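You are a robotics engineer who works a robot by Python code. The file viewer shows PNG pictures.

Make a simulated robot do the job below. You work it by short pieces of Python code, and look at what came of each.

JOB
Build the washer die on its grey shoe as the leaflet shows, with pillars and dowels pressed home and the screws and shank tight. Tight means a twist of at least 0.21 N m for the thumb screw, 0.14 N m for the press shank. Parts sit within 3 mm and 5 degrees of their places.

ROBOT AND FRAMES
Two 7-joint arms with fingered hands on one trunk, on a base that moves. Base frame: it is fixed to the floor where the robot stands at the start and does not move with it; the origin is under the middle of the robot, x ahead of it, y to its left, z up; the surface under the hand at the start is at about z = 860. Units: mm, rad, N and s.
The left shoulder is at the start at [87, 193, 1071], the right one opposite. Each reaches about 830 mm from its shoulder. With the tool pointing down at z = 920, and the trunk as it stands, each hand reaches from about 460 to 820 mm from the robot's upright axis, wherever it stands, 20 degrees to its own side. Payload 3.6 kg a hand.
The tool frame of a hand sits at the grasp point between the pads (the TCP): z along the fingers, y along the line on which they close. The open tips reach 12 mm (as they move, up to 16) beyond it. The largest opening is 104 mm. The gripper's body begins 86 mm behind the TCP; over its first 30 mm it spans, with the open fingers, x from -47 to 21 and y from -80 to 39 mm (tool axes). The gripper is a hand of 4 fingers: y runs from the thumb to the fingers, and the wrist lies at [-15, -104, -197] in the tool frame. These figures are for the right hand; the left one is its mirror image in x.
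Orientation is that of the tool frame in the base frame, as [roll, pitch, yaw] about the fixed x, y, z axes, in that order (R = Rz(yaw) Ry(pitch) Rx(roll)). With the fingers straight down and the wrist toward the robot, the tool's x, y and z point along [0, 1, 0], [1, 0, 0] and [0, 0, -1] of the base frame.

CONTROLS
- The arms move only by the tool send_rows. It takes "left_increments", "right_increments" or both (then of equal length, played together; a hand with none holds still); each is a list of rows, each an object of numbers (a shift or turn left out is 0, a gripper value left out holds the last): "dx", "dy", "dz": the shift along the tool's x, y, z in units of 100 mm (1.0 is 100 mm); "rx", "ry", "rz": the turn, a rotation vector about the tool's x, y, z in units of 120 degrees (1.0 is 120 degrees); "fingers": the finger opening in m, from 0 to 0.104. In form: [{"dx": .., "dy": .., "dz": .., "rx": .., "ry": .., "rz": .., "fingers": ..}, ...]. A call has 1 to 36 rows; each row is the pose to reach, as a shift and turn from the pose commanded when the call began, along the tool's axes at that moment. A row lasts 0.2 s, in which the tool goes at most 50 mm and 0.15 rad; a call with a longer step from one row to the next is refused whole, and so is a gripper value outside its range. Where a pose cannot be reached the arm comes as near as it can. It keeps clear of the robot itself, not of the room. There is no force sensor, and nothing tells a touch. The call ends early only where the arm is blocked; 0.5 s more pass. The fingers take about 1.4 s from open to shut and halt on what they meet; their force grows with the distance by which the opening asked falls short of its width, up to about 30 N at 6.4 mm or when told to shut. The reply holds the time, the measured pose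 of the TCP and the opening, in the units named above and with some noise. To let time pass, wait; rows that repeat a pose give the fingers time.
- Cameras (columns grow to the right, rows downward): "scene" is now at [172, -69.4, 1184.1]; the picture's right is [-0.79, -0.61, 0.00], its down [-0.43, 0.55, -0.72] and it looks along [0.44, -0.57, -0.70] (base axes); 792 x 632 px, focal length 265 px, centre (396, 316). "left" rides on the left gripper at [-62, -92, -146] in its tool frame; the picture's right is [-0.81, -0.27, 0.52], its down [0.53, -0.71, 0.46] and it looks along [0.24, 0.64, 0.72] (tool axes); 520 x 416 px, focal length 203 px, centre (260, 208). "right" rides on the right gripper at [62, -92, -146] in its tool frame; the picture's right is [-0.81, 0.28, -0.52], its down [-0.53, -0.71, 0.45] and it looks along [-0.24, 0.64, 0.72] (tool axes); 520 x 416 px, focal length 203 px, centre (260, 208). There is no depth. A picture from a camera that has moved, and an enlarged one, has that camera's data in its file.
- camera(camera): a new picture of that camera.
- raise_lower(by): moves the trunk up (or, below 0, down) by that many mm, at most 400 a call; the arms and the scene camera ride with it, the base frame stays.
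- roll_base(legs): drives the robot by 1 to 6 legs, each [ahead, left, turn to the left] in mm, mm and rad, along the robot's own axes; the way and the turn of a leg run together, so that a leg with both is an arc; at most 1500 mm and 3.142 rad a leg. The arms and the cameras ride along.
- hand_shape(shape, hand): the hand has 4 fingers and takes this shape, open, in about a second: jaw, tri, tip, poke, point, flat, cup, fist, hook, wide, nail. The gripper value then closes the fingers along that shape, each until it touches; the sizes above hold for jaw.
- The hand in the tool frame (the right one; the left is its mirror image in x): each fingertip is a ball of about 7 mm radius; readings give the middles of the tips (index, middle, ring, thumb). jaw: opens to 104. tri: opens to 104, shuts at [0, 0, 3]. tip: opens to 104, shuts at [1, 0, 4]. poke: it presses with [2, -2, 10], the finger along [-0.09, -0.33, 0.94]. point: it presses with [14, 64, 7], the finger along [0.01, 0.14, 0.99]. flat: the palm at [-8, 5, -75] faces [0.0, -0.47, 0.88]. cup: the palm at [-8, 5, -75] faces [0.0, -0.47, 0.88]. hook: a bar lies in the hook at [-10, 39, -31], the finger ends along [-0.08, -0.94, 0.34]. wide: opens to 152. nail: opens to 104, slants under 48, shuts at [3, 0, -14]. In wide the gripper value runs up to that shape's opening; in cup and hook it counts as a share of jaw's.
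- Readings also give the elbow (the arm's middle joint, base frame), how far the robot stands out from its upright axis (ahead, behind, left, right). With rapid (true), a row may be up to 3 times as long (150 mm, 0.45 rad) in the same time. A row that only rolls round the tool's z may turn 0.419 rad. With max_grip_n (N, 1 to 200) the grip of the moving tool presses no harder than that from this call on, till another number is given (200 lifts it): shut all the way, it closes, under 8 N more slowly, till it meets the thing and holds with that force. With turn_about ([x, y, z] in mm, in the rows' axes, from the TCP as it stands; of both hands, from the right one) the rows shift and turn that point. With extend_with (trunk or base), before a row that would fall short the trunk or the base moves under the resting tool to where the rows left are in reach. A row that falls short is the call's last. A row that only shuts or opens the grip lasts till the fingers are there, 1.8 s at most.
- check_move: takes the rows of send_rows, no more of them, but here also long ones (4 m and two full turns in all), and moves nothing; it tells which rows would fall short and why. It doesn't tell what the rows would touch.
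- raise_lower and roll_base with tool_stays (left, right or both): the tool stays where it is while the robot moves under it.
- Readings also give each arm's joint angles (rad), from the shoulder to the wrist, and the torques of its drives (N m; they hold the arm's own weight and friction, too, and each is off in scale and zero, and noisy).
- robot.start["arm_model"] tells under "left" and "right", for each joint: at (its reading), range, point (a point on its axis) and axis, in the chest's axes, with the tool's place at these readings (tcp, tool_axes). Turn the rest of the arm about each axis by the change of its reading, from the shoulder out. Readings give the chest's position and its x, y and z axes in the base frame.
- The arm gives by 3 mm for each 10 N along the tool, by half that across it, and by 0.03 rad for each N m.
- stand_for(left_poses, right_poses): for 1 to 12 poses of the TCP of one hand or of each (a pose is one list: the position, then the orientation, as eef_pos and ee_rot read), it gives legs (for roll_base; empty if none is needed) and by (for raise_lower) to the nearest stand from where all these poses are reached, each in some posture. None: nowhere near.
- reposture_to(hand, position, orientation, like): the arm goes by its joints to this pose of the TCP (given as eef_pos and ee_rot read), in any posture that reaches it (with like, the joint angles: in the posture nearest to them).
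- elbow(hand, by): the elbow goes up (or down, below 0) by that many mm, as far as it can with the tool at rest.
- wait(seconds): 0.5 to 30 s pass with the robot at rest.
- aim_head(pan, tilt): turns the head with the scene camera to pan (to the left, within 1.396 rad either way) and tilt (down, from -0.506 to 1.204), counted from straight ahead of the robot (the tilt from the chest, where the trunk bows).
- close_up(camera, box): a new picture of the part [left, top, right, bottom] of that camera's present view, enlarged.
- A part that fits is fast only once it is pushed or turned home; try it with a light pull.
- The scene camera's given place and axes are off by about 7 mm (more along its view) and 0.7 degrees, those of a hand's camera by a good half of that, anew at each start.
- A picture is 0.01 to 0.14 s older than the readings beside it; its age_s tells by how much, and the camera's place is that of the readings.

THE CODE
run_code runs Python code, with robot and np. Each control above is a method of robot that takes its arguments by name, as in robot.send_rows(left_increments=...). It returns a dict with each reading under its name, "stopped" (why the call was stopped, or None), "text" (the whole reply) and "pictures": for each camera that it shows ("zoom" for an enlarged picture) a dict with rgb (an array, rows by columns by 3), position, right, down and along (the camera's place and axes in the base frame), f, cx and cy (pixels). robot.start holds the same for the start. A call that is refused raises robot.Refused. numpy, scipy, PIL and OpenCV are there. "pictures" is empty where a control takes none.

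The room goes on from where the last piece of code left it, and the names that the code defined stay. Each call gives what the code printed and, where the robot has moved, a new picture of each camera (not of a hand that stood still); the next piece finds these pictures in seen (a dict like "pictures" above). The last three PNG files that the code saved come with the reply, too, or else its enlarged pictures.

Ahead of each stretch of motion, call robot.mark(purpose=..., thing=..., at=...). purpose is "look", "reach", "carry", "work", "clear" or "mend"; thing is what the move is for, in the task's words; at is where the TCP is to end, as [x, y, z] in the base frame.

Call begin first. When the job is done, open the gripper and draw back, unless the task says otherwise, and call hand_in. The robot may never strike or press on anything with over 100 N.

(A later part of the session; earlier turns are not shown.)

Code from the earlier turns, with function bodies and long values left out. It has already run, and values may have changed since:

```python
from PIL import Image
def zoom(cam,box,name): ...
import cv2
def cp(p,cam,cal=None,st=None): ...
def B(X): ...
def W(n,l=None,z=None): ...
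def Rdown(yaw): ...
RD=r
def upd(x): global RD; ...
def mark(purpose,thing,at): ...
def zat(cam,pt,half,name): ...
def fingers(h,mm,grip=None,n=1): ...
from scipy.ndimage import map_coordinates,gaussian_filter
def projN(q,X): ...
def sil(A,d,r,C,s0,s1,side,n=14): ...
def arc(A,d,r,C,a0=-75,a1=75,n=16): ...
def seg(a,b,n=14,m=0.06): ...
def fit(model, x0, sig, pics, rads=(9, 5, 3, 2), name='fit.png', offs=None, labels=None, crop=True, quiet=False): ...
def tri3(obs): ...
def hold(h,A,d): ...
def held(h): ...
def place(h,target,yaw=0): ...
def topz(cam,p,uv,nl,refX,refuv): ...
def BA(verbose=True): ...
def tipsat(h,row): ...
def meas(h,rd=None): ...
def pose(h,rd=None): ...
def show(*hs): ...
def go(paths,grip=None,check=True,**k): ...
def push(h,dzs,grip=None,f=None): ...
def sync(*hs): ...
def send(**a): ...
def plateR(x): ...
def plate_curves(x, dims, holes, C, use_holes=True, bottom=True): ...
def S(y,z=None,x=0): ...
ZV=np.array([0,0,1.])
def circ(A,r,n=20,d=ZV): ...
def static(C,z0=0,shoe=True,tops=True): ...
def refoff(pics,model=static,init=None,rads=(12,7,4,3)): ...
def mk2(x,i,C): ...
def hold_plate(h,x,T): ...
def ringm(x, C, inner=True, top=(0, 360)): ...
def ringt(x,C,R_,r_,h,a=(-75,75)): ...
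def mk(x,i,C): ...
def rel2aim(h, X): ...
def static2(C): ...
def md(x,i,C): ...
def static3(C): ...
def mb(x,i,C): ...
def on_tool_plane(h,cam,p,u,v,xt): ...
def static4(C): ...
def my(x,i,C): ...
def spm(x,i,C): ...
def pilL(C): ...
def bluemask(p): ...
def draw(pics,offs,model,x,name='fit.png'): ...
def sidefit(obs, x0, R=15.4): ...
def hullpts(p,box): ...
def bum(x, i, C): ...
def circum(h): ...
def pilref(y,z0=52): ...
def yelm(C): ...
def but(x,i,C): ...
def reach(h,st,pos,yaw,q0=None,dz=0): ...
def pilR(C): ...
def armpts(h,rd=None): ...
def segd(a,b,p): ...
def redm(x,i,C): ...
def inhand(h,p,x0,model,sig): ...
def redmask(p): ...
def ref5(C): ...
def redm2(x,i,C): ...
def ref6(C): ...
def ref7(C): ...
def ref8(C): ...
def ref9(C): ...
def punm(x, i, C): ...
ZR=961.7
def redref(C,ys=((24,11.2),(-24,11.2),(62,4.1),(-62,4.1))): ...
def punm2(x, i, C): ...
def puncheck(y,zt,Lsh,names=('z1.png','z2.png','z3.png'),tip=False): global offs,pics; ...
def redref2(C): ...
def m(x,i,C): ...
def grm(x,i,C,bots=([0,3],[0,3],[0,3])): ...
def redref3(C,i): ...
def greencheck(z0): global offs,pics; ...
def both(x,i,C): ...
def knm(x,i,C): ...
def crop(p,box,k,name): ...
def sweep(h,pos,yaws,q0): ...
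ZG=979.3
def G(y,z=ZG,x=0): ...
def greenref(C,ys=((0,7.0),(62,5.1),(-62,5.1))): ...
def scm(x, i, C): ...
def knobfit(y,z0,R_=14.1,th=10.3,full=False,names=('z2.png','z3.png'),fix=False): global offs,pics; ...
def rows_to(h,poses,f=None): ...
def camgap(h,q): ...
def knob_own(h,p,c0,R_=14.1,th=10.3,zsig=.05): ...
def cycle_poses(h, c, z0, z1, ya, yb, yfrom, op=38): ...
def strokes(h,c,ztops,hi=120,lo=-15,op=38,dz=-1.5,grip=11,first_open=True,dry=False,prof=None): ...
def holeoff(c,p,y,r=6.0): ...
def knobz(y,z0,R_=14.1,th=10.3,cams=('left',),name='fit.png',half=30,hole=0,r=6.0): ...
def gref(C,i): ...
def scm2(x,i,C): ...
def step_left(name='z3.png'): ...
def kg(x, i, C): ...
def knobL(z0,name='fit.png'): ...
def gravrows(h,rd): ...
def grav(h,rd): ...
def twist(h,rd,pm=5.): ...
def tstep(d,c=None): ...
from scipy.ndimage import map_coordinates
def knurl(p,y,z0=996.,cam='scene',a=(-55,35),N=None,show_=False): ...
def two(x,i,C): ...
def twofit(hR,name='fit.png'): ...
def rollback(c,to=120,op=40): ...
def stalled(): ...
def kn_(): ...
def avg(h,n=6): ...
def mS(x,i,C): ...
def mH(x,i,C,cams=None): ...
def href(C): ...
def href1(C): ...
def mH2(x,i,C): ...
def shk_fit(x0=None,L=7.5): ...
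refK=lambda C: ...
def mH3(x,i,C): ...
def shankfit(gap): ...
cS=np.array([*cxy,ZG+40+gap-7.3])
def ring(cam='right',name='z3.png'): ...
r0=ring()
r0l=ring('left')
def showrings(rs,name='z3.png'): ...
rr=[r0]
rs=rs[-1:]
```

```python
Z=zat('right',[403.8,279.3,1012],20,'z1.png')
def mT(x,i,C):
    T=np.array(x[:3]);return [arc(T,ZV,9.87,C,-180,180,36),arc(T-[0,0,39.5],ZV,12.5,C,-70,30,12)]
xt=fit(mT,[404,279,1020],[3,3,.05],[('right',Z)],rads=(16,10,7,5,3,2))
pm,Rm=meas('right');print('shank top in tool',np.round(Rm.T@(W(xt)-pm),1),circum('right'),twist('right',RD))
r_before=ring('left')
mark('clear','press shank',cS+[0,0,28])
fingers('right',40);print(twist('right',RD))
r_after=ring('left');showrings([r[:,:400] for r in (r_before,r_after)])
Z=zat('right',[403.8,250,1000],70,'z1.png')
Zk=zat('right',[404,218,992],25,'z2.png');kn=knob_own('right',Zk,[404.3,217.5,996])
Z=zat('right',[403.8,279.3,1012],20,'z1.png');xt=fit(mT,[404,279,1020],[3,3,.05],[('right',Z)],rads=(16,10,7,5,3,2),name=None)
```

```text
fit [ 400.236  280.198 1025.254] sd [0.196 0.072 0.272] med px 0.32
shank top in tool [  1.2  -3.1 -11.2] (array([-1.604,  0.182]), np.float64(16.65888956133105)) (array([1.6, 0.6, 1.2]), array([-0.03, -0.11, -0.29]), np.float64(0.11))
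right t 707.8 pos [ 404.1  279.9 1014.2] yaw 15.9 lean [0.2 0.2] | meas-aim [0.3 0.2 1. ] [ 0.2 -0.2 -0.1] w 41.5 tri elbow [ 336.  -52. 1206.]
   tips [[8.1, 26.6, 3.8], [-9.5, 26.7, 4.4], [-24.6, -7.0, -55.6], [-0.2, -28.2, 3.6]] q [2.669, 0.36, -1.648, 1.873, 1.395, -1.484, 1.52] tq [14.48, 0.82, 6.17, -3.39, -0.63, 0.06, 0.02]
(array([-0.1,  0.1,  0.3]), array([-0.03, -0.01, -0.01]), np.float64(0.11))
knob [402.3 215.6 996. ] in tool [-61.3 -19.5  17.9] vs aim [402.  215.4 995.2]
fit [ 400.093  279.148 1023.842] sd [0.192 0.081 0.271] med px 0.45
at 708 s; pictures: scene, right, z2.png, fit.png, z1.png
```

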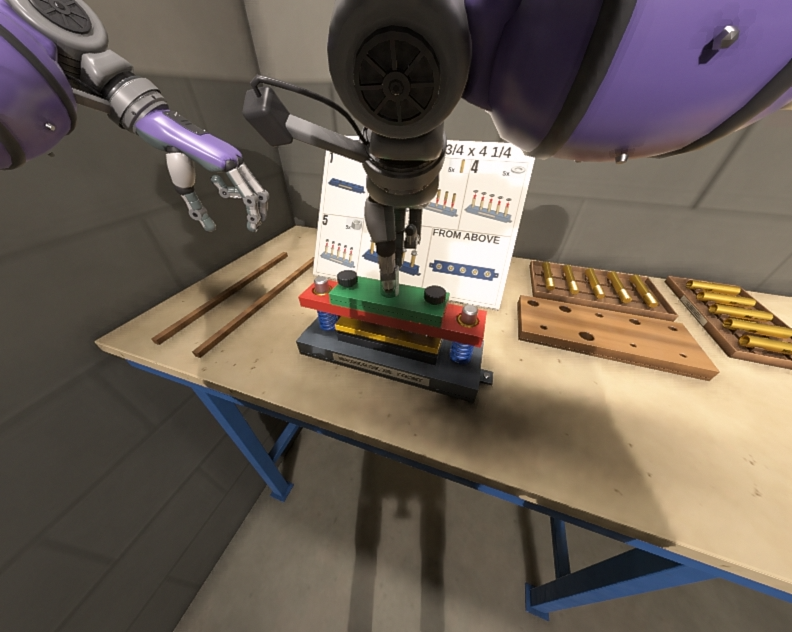

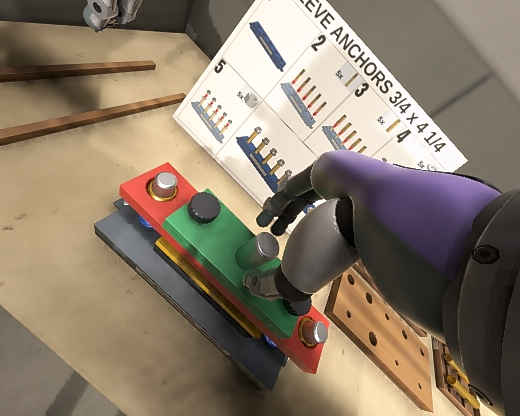

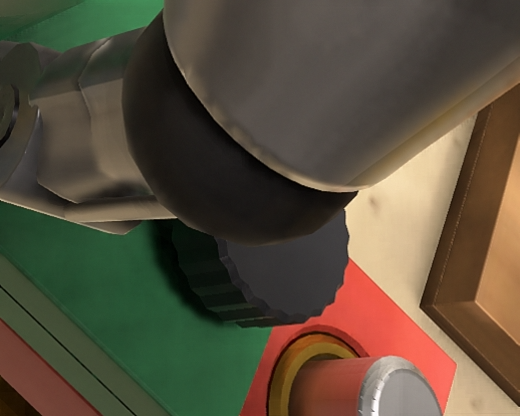

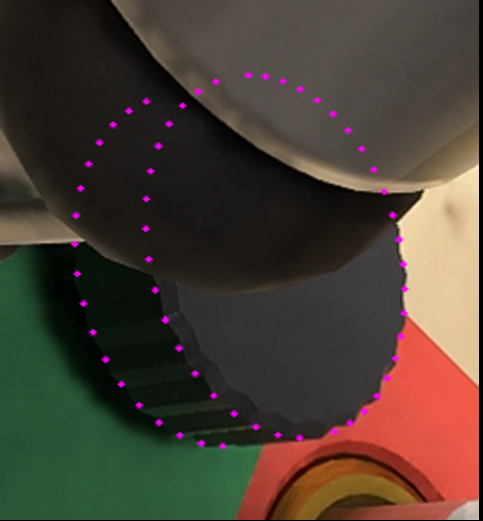

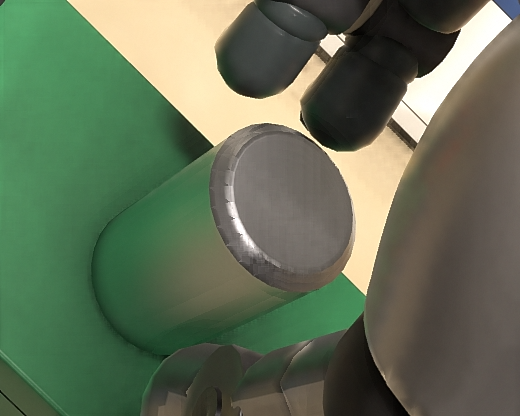

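```python
cK=np.array([402.6,217.2,992.6])
mark('reach','right thumb screw',cK)
go({'right':[([403.8,279.7,1043],17,42,10),([402.6,215.5,1043],24,42,14),(cK,25,42,0)]},v=130,acc=300)
Zk=zat('right',[403,216,992],25,'z1.png')
def knob_fix(h,p,c0):
    def m(x,i,C):
        T=np.array([x[0],x[1],c0[2]]);return [arc(T-[0,0,.4],ZV,14.1,C,95,265,22),arc(T-[0,0,10.3],ZV,14.1,C,-80,80,18),arc(T-[0,0,.6],ZV,14.1,C,-80,80,18)]
    x=fit(m,c0[:2],[3,3],[(h,p)],rads=(14,10,7,5,3,2),quiet=True);x=np.r_[x,c0[2]];pm,Rm=meas(h)
    o=Rm.T@(W(x)-pm);print('knob',np.round(x,1),'in tool',np.round(o,1));return x,o
kx,ko=knob_fix('right',Zk,[403,216,996.3])
print(twist('right',RD));z2=zat('scene',[404,240,1000],40,'z2.png')
```

```text
right t 709.6 pos [403.3 215.4 993.9] yaw 25.2 lean [-0.3  0.1] | meas-aim [ 0.7 -1.8  1.3] [0.1 0.3 0.2] w 42.3 tri elbow [ 341. -131. 1169.]
   tips [[7.2, 27.2, 3.8], [-9.0, 27.2, 4.7], [-24.7, -7.2, -54.4], [-0.2, -28.2, 3.6]] q [2.574, 0.625, -1.573, 2.087, 1.346, -1.442, 1.333] tq [14.03, 0.06, 6.39, -2.77, -0.66, 0.24, 0.04]
knob [403.5 217.  996.3] in tool [ 1.5  0.8 -2.4]
(array([-0.3, -0. ,  0.6]), array([ 0.04, -0.02,  0.  ]), np.float64(0.11))
at 710 s; pictures: scene, right, z1.png, fit.png, z2.png
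```

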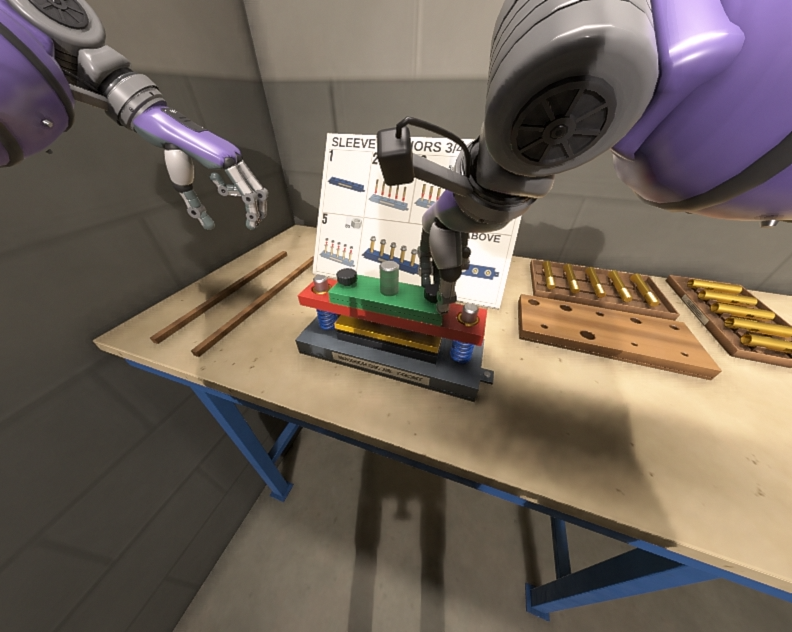

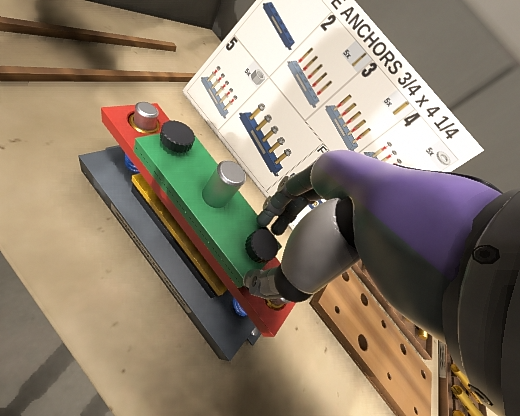

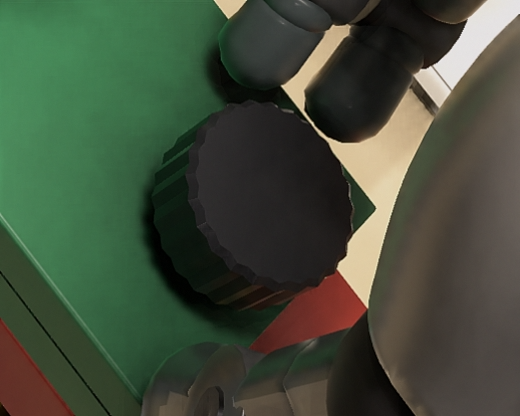

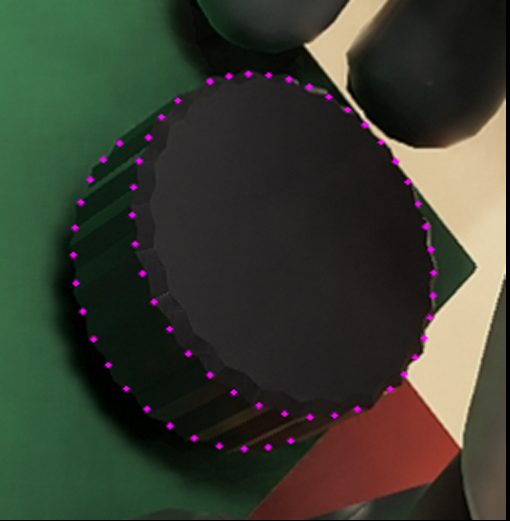

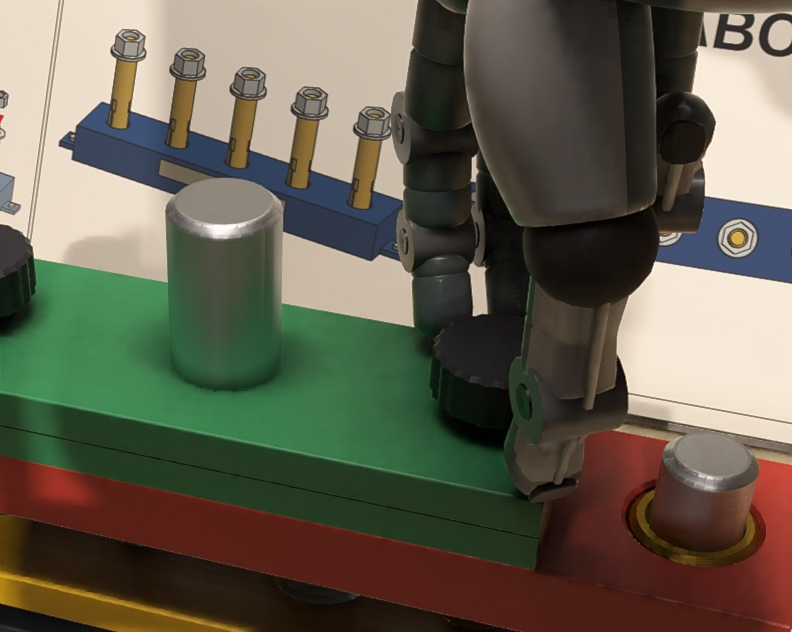

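```python
def kn2():
    Z=zat('right',[403.5,217,992],25,'z1.png');return np.round(knurl(Z,-61,z0=996.3,cam='right',a=(-70,50),N=24),1)
print('knurl',kn2())
cK=np.array([402.9,219.2,992.6])
mark('work','right thumb screw',cK)
send(right_increments=rows_to('right',[(cK,Rdown(27)),(cK,Rdown(27))],[34,0]),max_grip_n=40);show('right')
if RD['right_gripper_width']>19.5: upd(robot.wait(seconds=0.5));show('right')
print(circum('right'),twist('right',RD),'knurl',kn2())
for k in range(3):
    tstep(6,cK);print('   knurl',kn2(),np.round(circum('right')[0],1))
    if twist('right',RD)[1][2]<-0.42 or np.linalg.norm(B(meas('right')[0]-pose('right')[0])[:2])>3.0: break
```

```text
knurl [-0.1 -3.5]
right t 711.3 pos [404.6 218.3 993.2] yaw 27.2 lean [-0.3  0.1] | meas-aim [ 1.7 -0.9  0.6] [0.1 0.3 0.2] w 21.3 tri elbow [ 340. -131. 1166.]
   tips [[9.2, 16.6, 3.8], [-8.8, 16.4, 3.1], [-24.9, -6.6, -57.0], [-0.3, -18.0, 3.5]] q [2.566, 0.628, -1.569, 2.084, 1.346, -1.422, 1.297] tq [13.9, 0.2, 6.44, -3.22, -1.05, 0.26, 0.09]
right t 711.8 pos [404.9 218.1 993.3] yaw 27.1 lean [-0.3  0.1] | meas-aim [ 2.  -1.1  0.7] [0.1 0.3 0.1] w 19.5 tri elbow [ 340. -131. 1166.]
   tips [[9.0, 16.0, 4.7], [-7.9, 16.4, 3.3], [-25.2, -6.2, -61.0], [-0.3, -18.0, 3.5]] q [2.566, 0.628, -1.569, 2.084, 1.346, -1.422, 1.297] tq [14.58, -0.82, 6.75, -3.52, -0.93, 0.4, 0.05]
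(array([0.17 , 0.143]), np.float64(18.14944913718573)) (array([1.2, 1.1, 1.5]), array([-0.04,  0.06,  0.01]), np.float64(0.1)) knurl [ 0.4 -3.4]
yaw 21 lag 0.10 off [ 1.6 -0.5  0.9] (array([0.5, 1.3, 3.2]), array([0.01, 0.04, 0.02])) 17.4 [[9.0, 16.0], [-7.5, 16.9], [-2.4, -19.0]]
   knurl [-0.4 -4.2] [-0.2 -0.4]
yaw 15 lag 0.25 off [ 1.6 -0.6  0.9] (array([0.5, 1.1, 2.4]), array([-0.02,  0.07, -0.09])) 16.3 [[10.2, 14.6], [-5.4, 17.4], [-2.4, -17.9]]
   knurl [-0.3 -4.1] [-0.5  0. ]
yaw 9 lag 0.64 off [ 0.1 -0.8  0. ] (array([0.5, 1.1, 5.9]), array([-0.01, -0.01, -0.28])) 16.7 [[9.0, 16.1], [-10.1, 16.0], [-3.1, -16.6]]
   knurl [-3.  -6.4] [-0.5  1. ]
at 715 s; pictures: scene, right, z1.png
```

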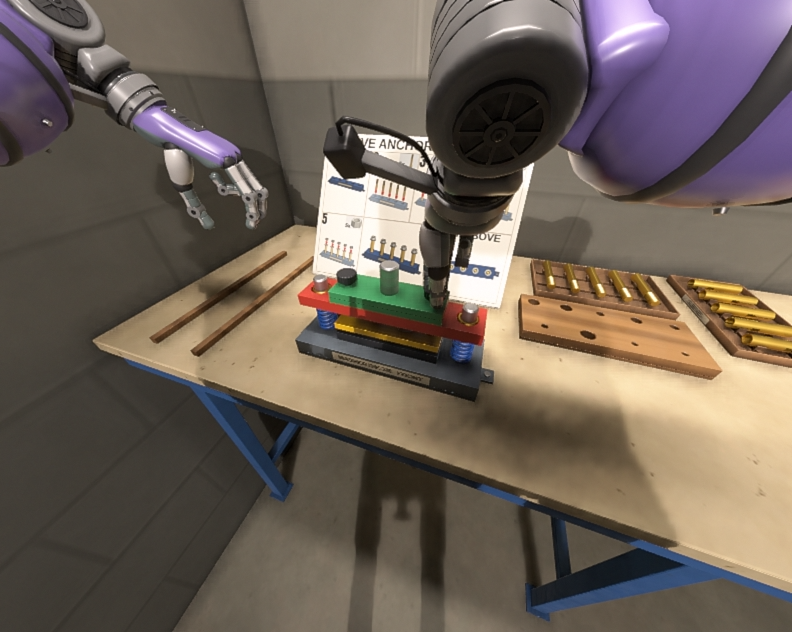

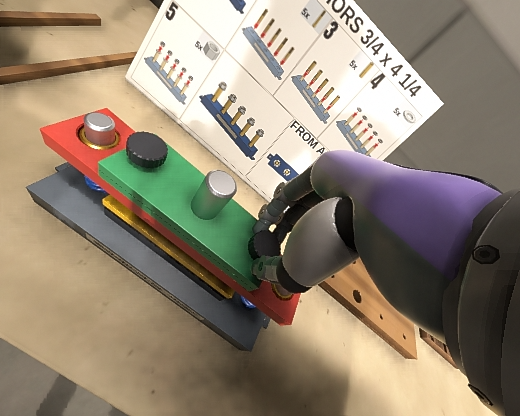

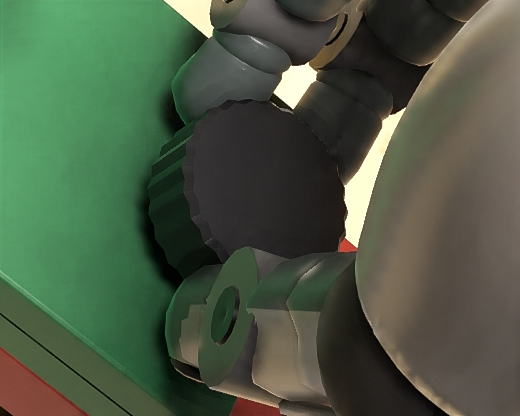

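```python
for k in range(2):
    tstep(5,cK);print('   knurl',kn2(),np.round(circum('right')[0],1))
    if twist('right',RD)[1][2]<-0.42 or np.linalg.norm(B(meas('right')[0]-pose('right')[0])[:2])>2.6: break
```

```text
yaw 4 lag 0.82 off [ 0.2 -1.5  0. ] (array([-0.2,  3.1,  3.8]), array([-0.01,  0.02, -0.41])) 15.9 [[10.3, 16.0], [-8.1, 17.1], [-2.1, -17.4]]
   knurl [-6.3  5.5] [0.2 0.8]
yaw -1 lag 0.67 off [-0.1 -2.2 -0.6] (array([-0.4,  4.5,  3.4]), array([-0.06,  0.11, -0.43])) 15.1 [[11.1, 14.6], [-5.7, 17.5], [-1.9, -16.8]]
   knurl [5.5 2.5] [0.1 0.8]
at 716 s; pictures: scene, right, z1.png
```

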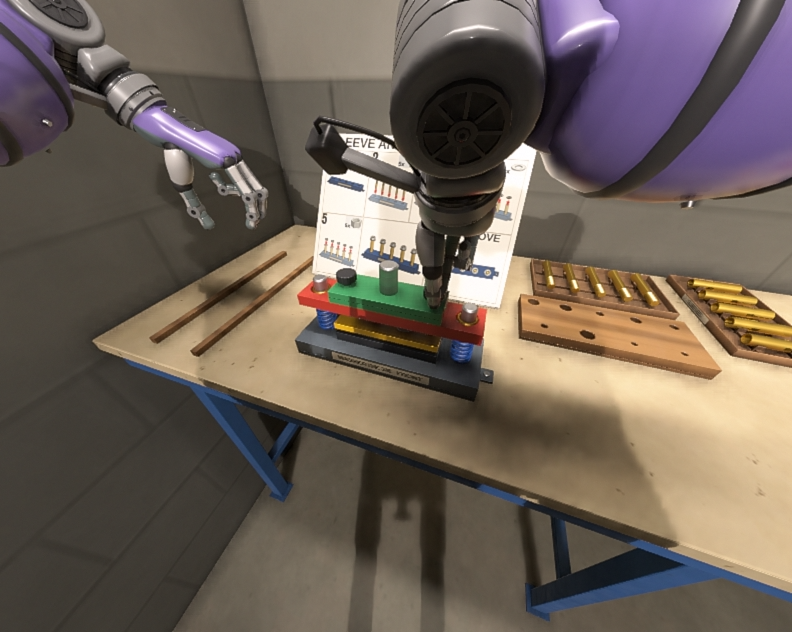

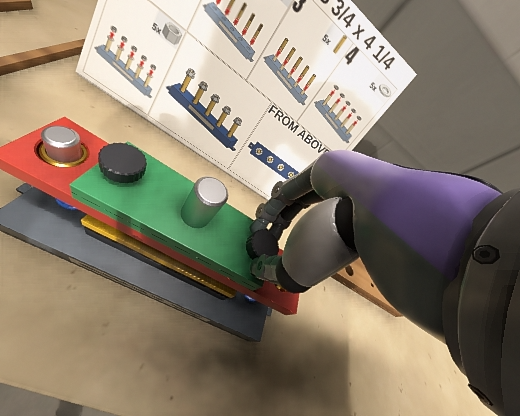

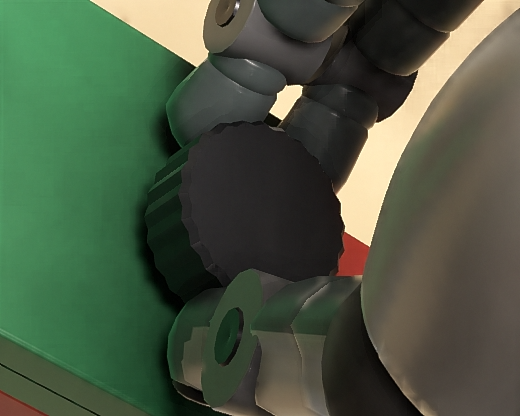

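```python
end=np.array([370,10,1075])
mark('clear','right thumb screw',end)
fingers('right',44);print(twist('right',RD),'knurl',kn2())
go({'right':[([402.9,217.5,1050],0,50,28),(end,15,70,0)]},v=220,acc=350)
z1=zat('scene',[404,278,945],62,'z1.png')
z2=zat('left',[404,300,945],60,'z2.png')
z3=zat('right',[404,260,945],75,'z3.png')
```

```text
right t 718.5 pos [402.3 218.7 992.7] yaw -0.7 lean [0.2 0.3] | meas-aim [-0.6 -0.5  0.1] [ 0.3 -0.2  0.3] w 44.5 tri elbow [ 342.  -82. 1187.]
   tips [[9.1, 28.8, 3.7], [-9.3, 29.2, 3.4], [-25.1, -6.9, -54.4], [-0.2, -29.9, 3.5]] q [2.627, 0.459, -1.623, 2.021, 1.368, -1.691, 1.801] tq [13.89, 0.48, 5.82, -2.75, -0.72, -0.06, 0.05]
(array([ 0.1,  0.3, -0.5]), array([ 0.03, -0.12,  0.  ]), np.float64(0.11)) knurl [4.1 0.7]
right t 720.8 pos [ 369.3   12.4 1075.8] yaw 14.9 lean [-0.1  0. ] | meas-aim [-0.7  2.4  0.8] [ 0.   0.1 -0.1] w 67.9 tri elbow [ 241. -285. 1139.]
   tips [[8.4, 40.7, 3.8], [-9.1, 42.4, 4.3], [-25.1, -6.9, -54.4], [-0.1, -43.3, 3.2]] q [2.705, 1.21, -1.288, 2.288, 1.651, -1.735, 1.089] tq [8.73, -3.57, 4.72, -3.57, -0.51, 0.23, 0.05]
at 721 s; pictures: scene, right, z1.png, z2.png, z3.png
```

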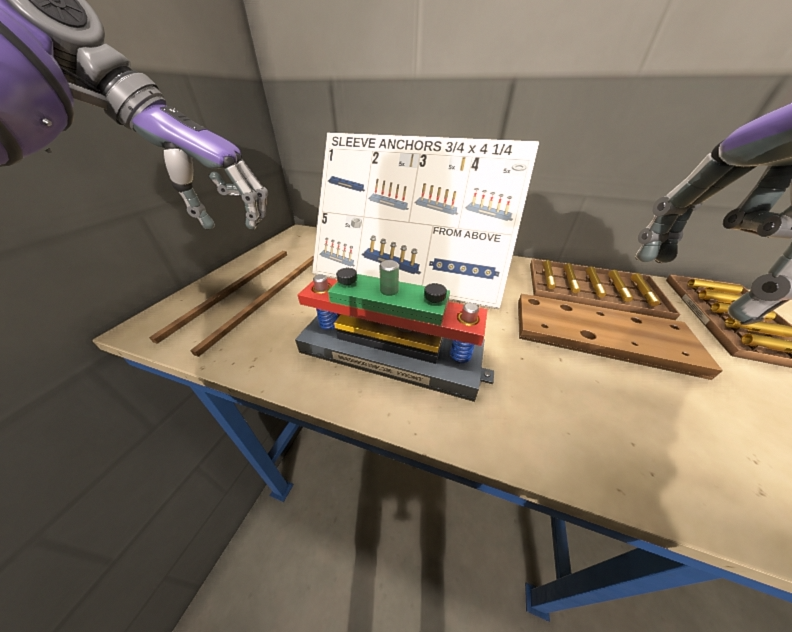

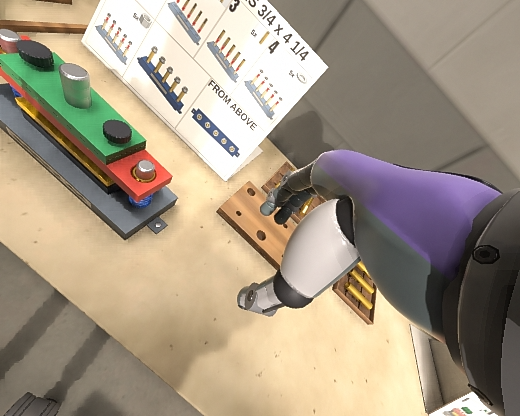

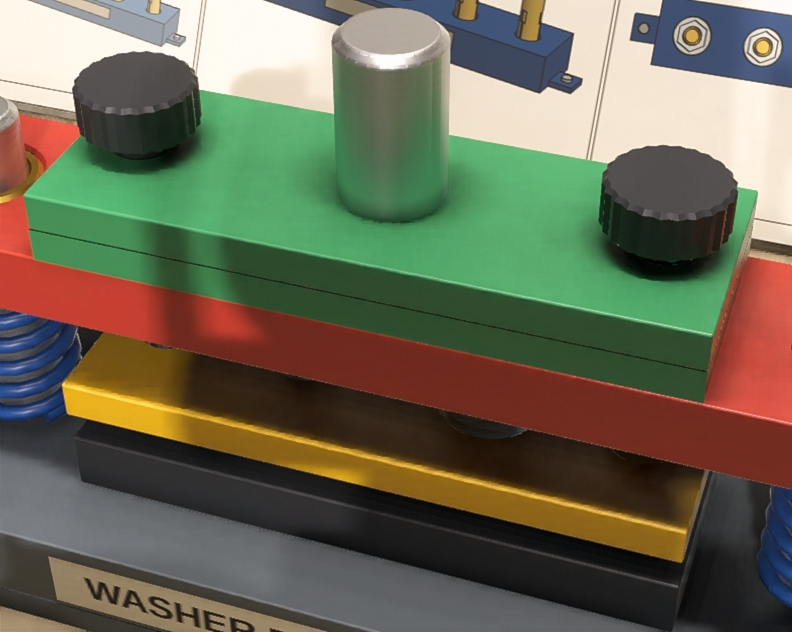

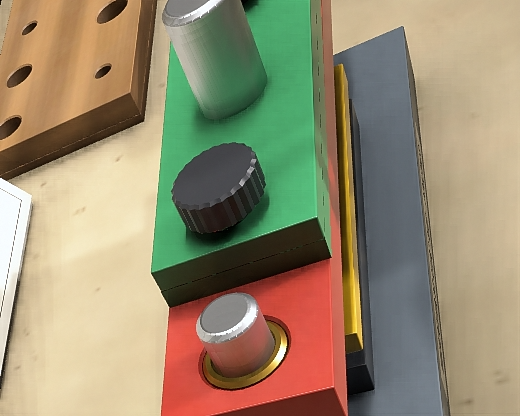

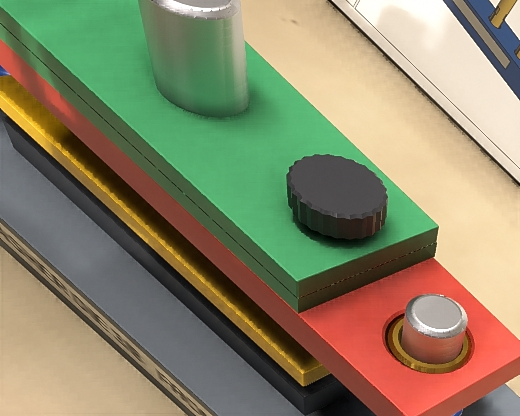

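```python
x=twofit(16.7,name=None)
xh=shankfit(0.6)
import os,glob
print([(f,os.path.getsize(f)) for f in glob.glob('*.png')])
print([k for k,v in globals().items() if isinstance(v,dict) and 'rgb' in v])
Zw=zoom('scene',[280,235,510,418],'z1.png')
st=robot.start['pictures']['scene']['rgb'];Image.fromarray(st).save('z3.png')
```

```text
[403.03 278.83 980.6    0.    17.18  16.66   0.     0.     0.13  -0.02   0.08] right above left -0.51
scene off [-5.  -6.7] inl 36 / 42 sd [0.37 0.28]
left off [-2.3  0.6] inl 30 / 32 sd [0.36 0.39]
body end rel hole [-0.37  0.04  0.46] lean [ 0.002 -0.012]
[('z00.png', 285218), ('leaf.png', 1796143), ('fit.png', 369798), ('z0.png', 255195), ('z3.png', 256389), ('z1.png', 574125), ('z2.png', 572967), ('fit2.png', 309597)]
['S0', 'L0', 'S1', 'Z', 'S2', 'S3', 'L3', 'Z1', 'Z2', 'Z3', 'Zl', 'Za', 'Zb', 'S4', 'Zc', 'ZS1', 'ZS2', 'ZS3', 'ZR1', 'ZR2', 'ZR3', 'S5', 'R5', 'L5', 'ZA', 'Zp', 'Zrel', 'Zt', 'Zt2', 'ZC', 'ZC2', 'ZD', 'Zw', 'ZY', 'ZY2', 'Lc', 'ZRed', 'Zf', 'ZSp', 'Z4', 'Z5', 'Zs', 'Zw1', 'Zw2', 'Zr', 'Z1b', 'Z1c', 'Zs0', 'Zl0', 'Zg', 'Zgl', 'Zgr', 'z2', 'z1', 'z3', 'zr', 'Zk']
at 721 s; pictures: fit.png, z1.png, z3.png
```

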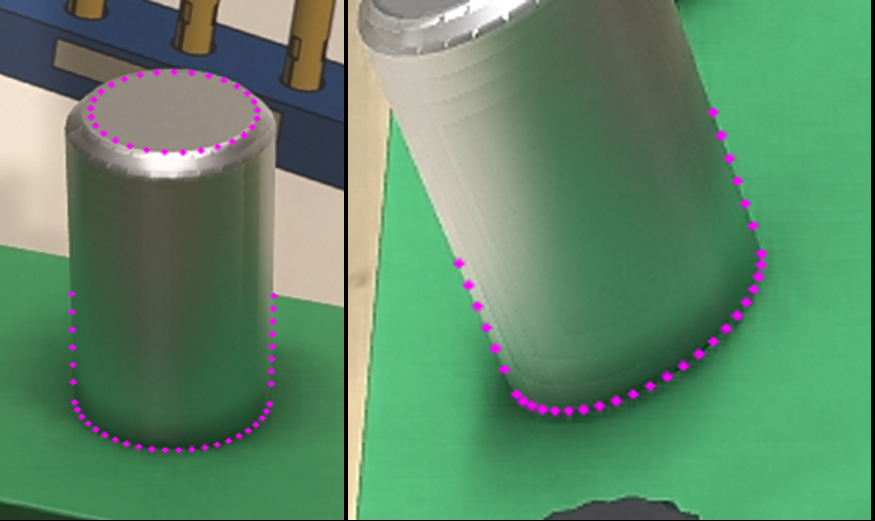

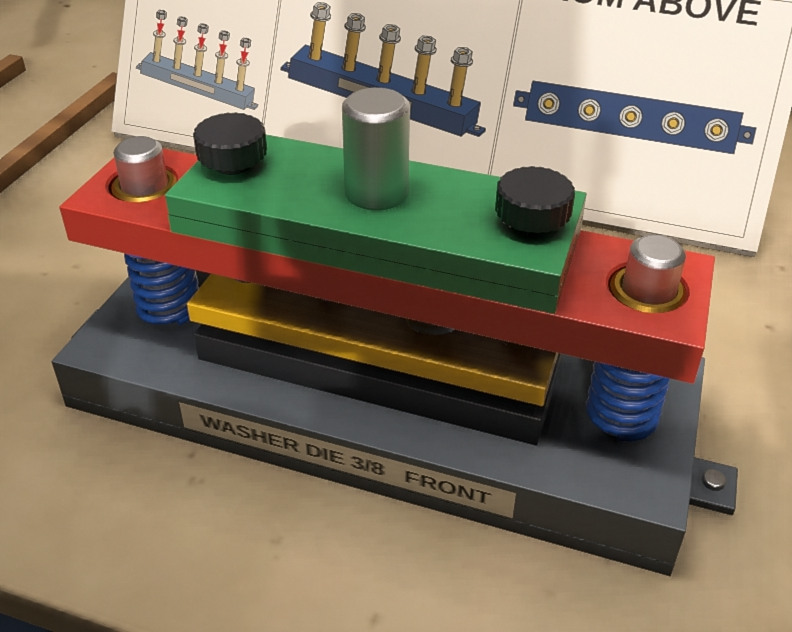

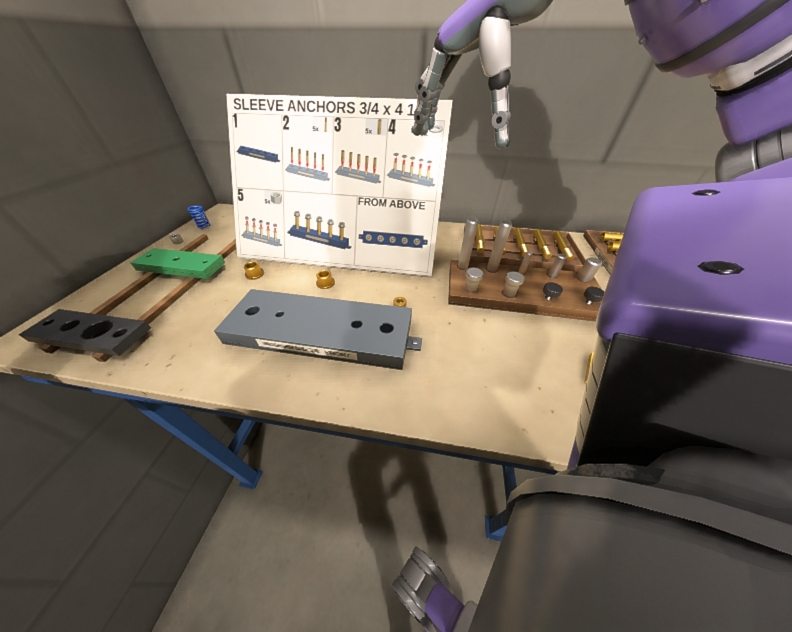

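```python
im=Image.open('leaf.png');print(im.size);im.save('z2.png')
Zk=zat('scene',G(62,988),20,'z1.png')
Zk=zat('left',G(62,985),15,'z3.png')
```

```text
(1600, 1300)
at 721 s; pictures: z2.png, z1.png, z3.png
```

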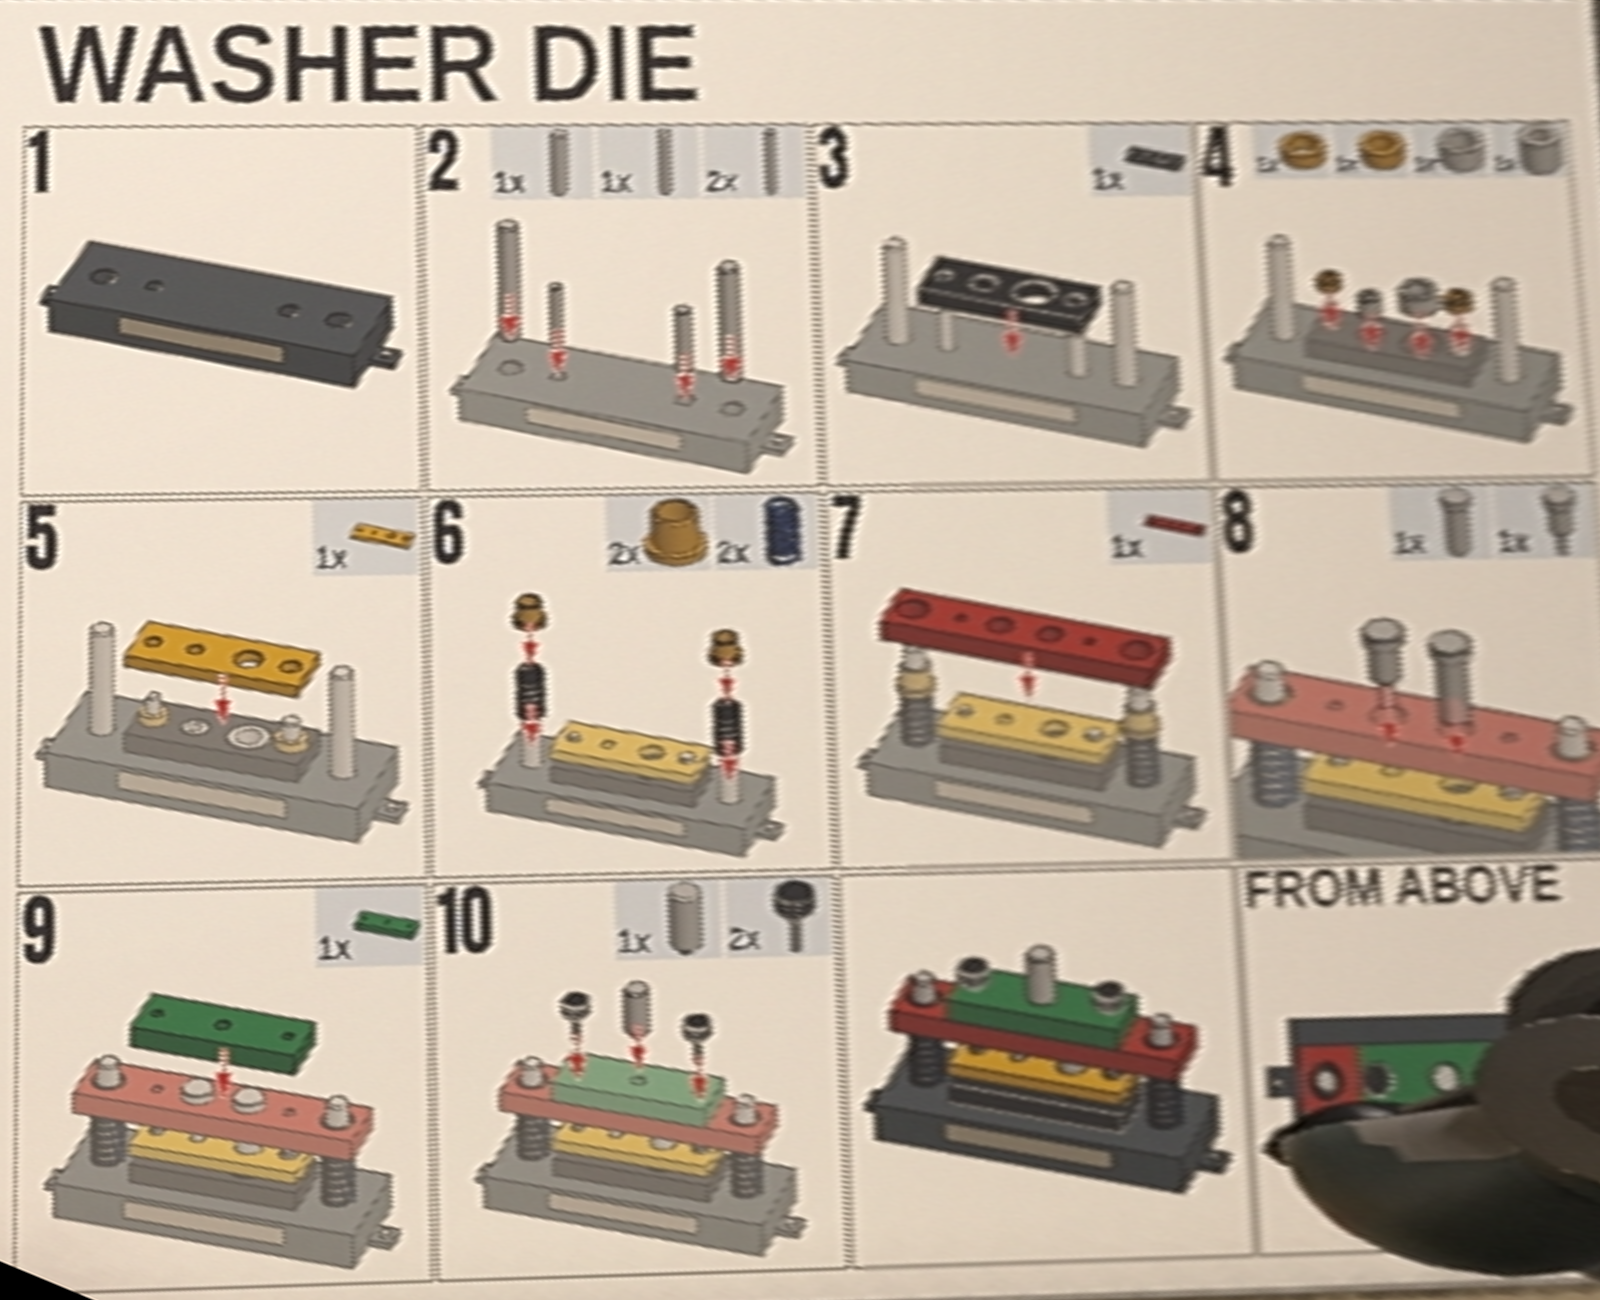

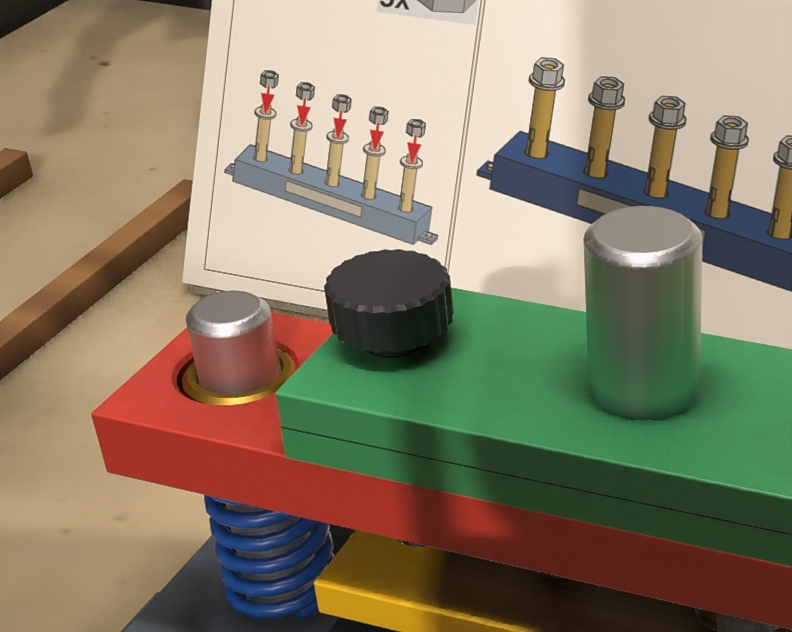

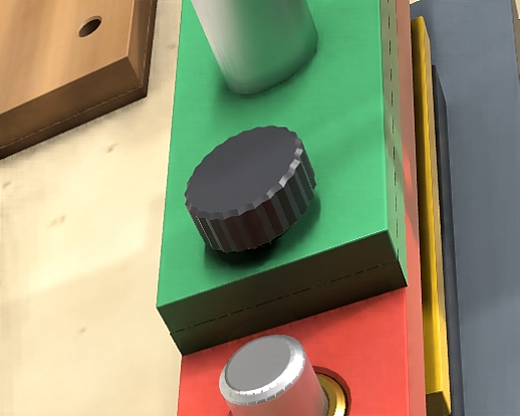

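```python
def knob_end(s,cam,name):
    ps=zat('scene',G(s*62,985),20,'z1.png');pc=zat(cam,G(s*62,985),15,'z2.png');pics=[('scene',ps),(cam,pc)]
    f=lambda x,y,z=ZG: G(y,z,x)
    ref=lambda C:[seg(f(-27,s*78.1),f(-4,s*78.1),14),seg(f(-28,s*77),f(-28,s*35),20),seg(f(-28,s*78.1,ZG-1),f(-28,s*78.1,ZR+1),8)]
    ref2=lambda C:[seg(f(-27,s*78.1),f(27,s*78.1),24),seg(f(-28,s*77),f(-28,s*35),20),seg(f(28,s*77),f(28,s*55),10)]
    offs=refoff(pics[:1],ref,rads=(14,9,6,4,3))+refoff(pics[1:],ref2,rads=(14,9,6,4,3))
    def m(x,i,C):
        T=np.array(x[:3]);return [arc(T-[0,0,.4],ZV,14.1,C,95,265,22),arc(T-[0,0,10.3],ZV,14.1,C,-80,80,18),sil(T,ZV,14.1,C,-9.3,-1.5,1,6),sil(T,ZV,14.1,C,-9.3,-1.5,-1,6)]+(ref if i==0 else ref2)(C)
    x=fit(m,G(s*62,996),[3,3,3],pics,rads=(10,7,5,3,2),offs=offs,name=name,quiet=True);print(s,'knob rel plate',np.round(x-G(s*62),2))
for k in range(2):
    knob_end(1,'left','fit.png');knob_end(-1,'right','fit2.png')
```

```text
scene off [-4.5 -5.5] inl 40 / 44 sd [0.33 0.21]
left off [-0.5 -0.5] inl 56 / 56 sd [0.2  0.23]
1 knob rel plate [ 0.47  0.34 16.81]
scene off [-4.  -6.3] inl 44 / 44 sd [0.23 0.23]
right off [6.8 5.1] inl 48 / 52 sd [0.34 0.25]
-1 knob rel plate [-0.71  0.01 16.97]
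scene off [-4.6 -5.5] inl 40 / 44 sd [0.33 0.22]
left off [-0.5 -0.5] inl 56 / 56 sd [0.2  0.23]
1 knob rel plate [ 0.48  0.34 16.8 ]
scene off [-4.  -6.3] inl 44 / 44 sd [0.23 0.23]
right off [6.6 5. ] inl 49 / 52 sd [0.36 0.27]
-1 knob rel plate [-0.64  0.03 16.93]
at 721 s; pictures: z1.png, z2.png, fit2.png
```

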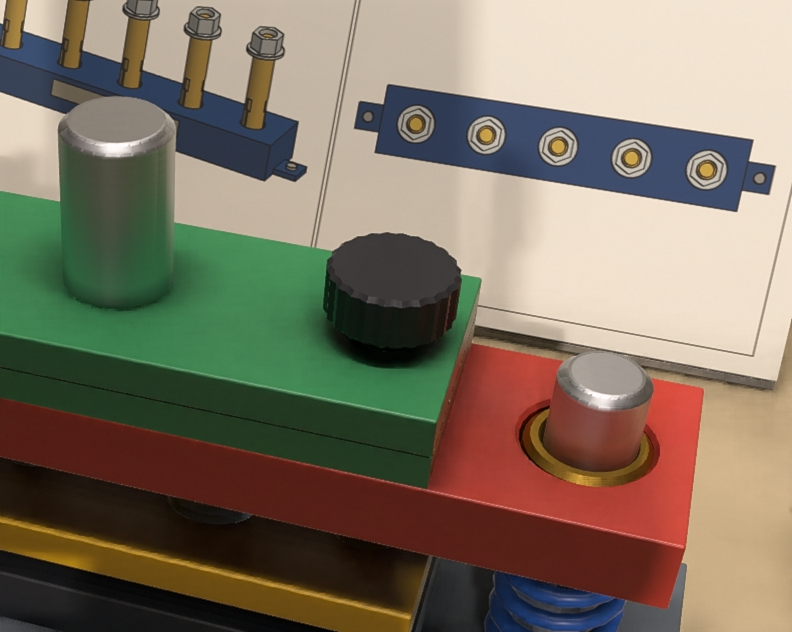

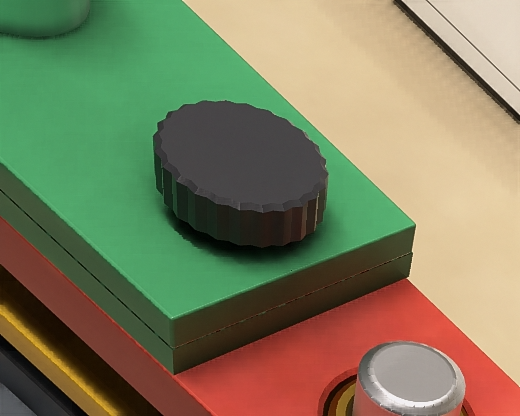

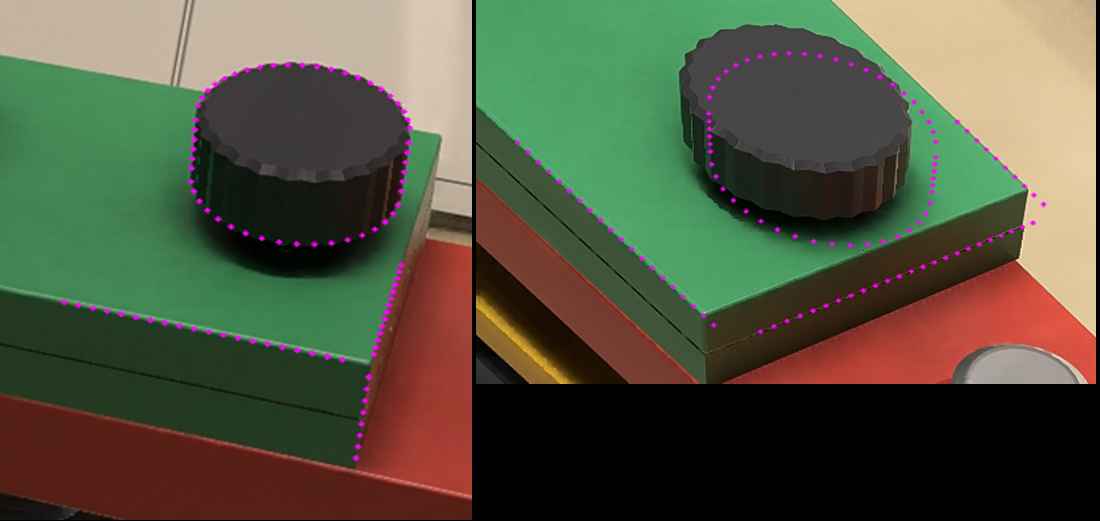

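```python
s=-1
ps=zat('scene',G(s*62,985),20,'z1.png');pc=zat('right',G(s*62,985),15,'z2.png');pics=[('scene',ps),('right',pc)]
f=lambda x,y,z=ZG: G(y,z,x)
ref=lambda C:[seg(f(-27,s*78.1),f(-4,s*78.1),14),seg(f(-28,s*77),f(-28,s*35),20),seg(f(-28,s*78.1,ZG-1),f(-28,s*78.1,ZR+1),8)]
ref2=lambda C:[seg(f(-27,s*78.1),f(27,s*78.1),24),seg(f(-28,s*77),f(-28,s*35),20),seg(f(28,s*77),f(28,s*55),10)]
q=cp(pc,'right');o=np.mean([np.array([174,319])-projN(q,f(-28,-78.1)[None])[0],np.array([415,225])-projN(q,f(28,-78.1)[None])[0]],0);print(o)
offs=refoff(pics[:1],ref,rads=(14,9,6,4,3))+refoff(pics[1:],ref2,init=[o],rads=(5,4,3))
def m(x,i,C):
    T=np.array(x[:3]);return [arc(T-[0,0,.4],ZV,14.1,C,95,265,22),arc(T-[0,0,10.3],ZV,14.1,C,-80,80,18),sil(T,ZV,14.1,C,-9.3,-1.5,1,6),sil(T,ZV,14.1,C,-9.3,-1.5,-1,6)]+(ref if i==0 else ref2)(C)
x=fit(m,G(s*62,996),[3,3,3],pics,rads=(10,7,5,3,2),offs=offs,quiet=True);print('right knob rel plate',np.round(x-G(s*62),2))
```

```text
[-13.327 -14.907]
scene off [-4.  -6.3] inl 44 / 44 sd [0.23 0.23]
right off [-14.  -14.2] inl 45 / 56 sd [0.34 0.22]
right knob rel plate [-0.64  0.08 17.1 ]
at 721 s; pictures: z1.png, z2.png, fit.png
```

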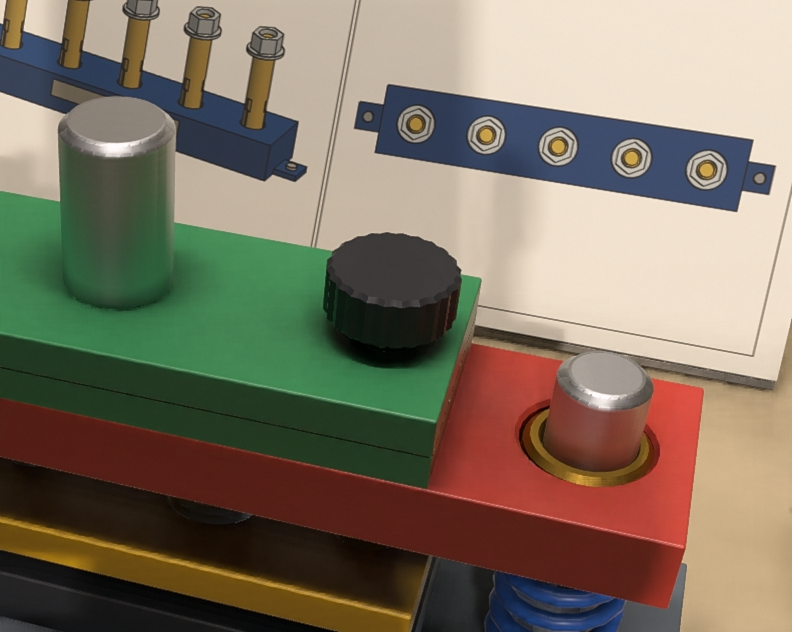

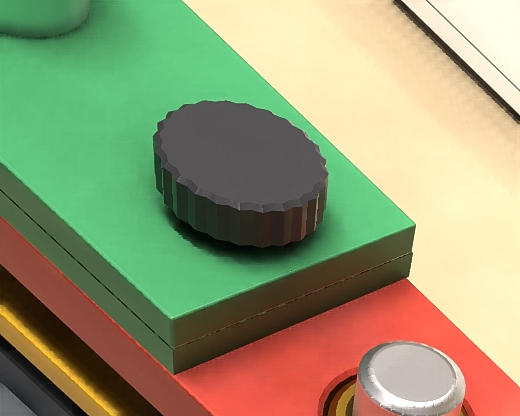

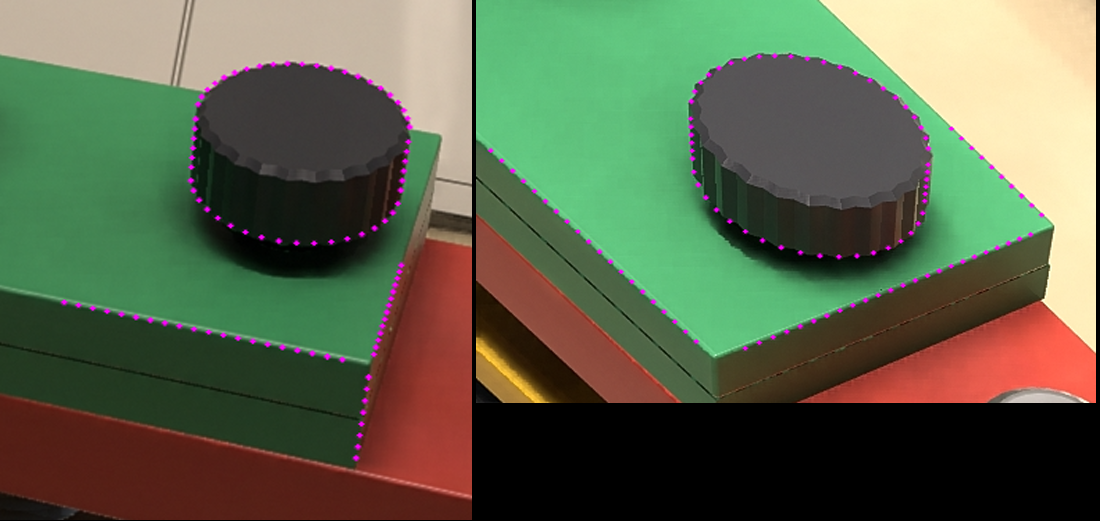

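Request:
hand_in()

```text
Handed in.
```

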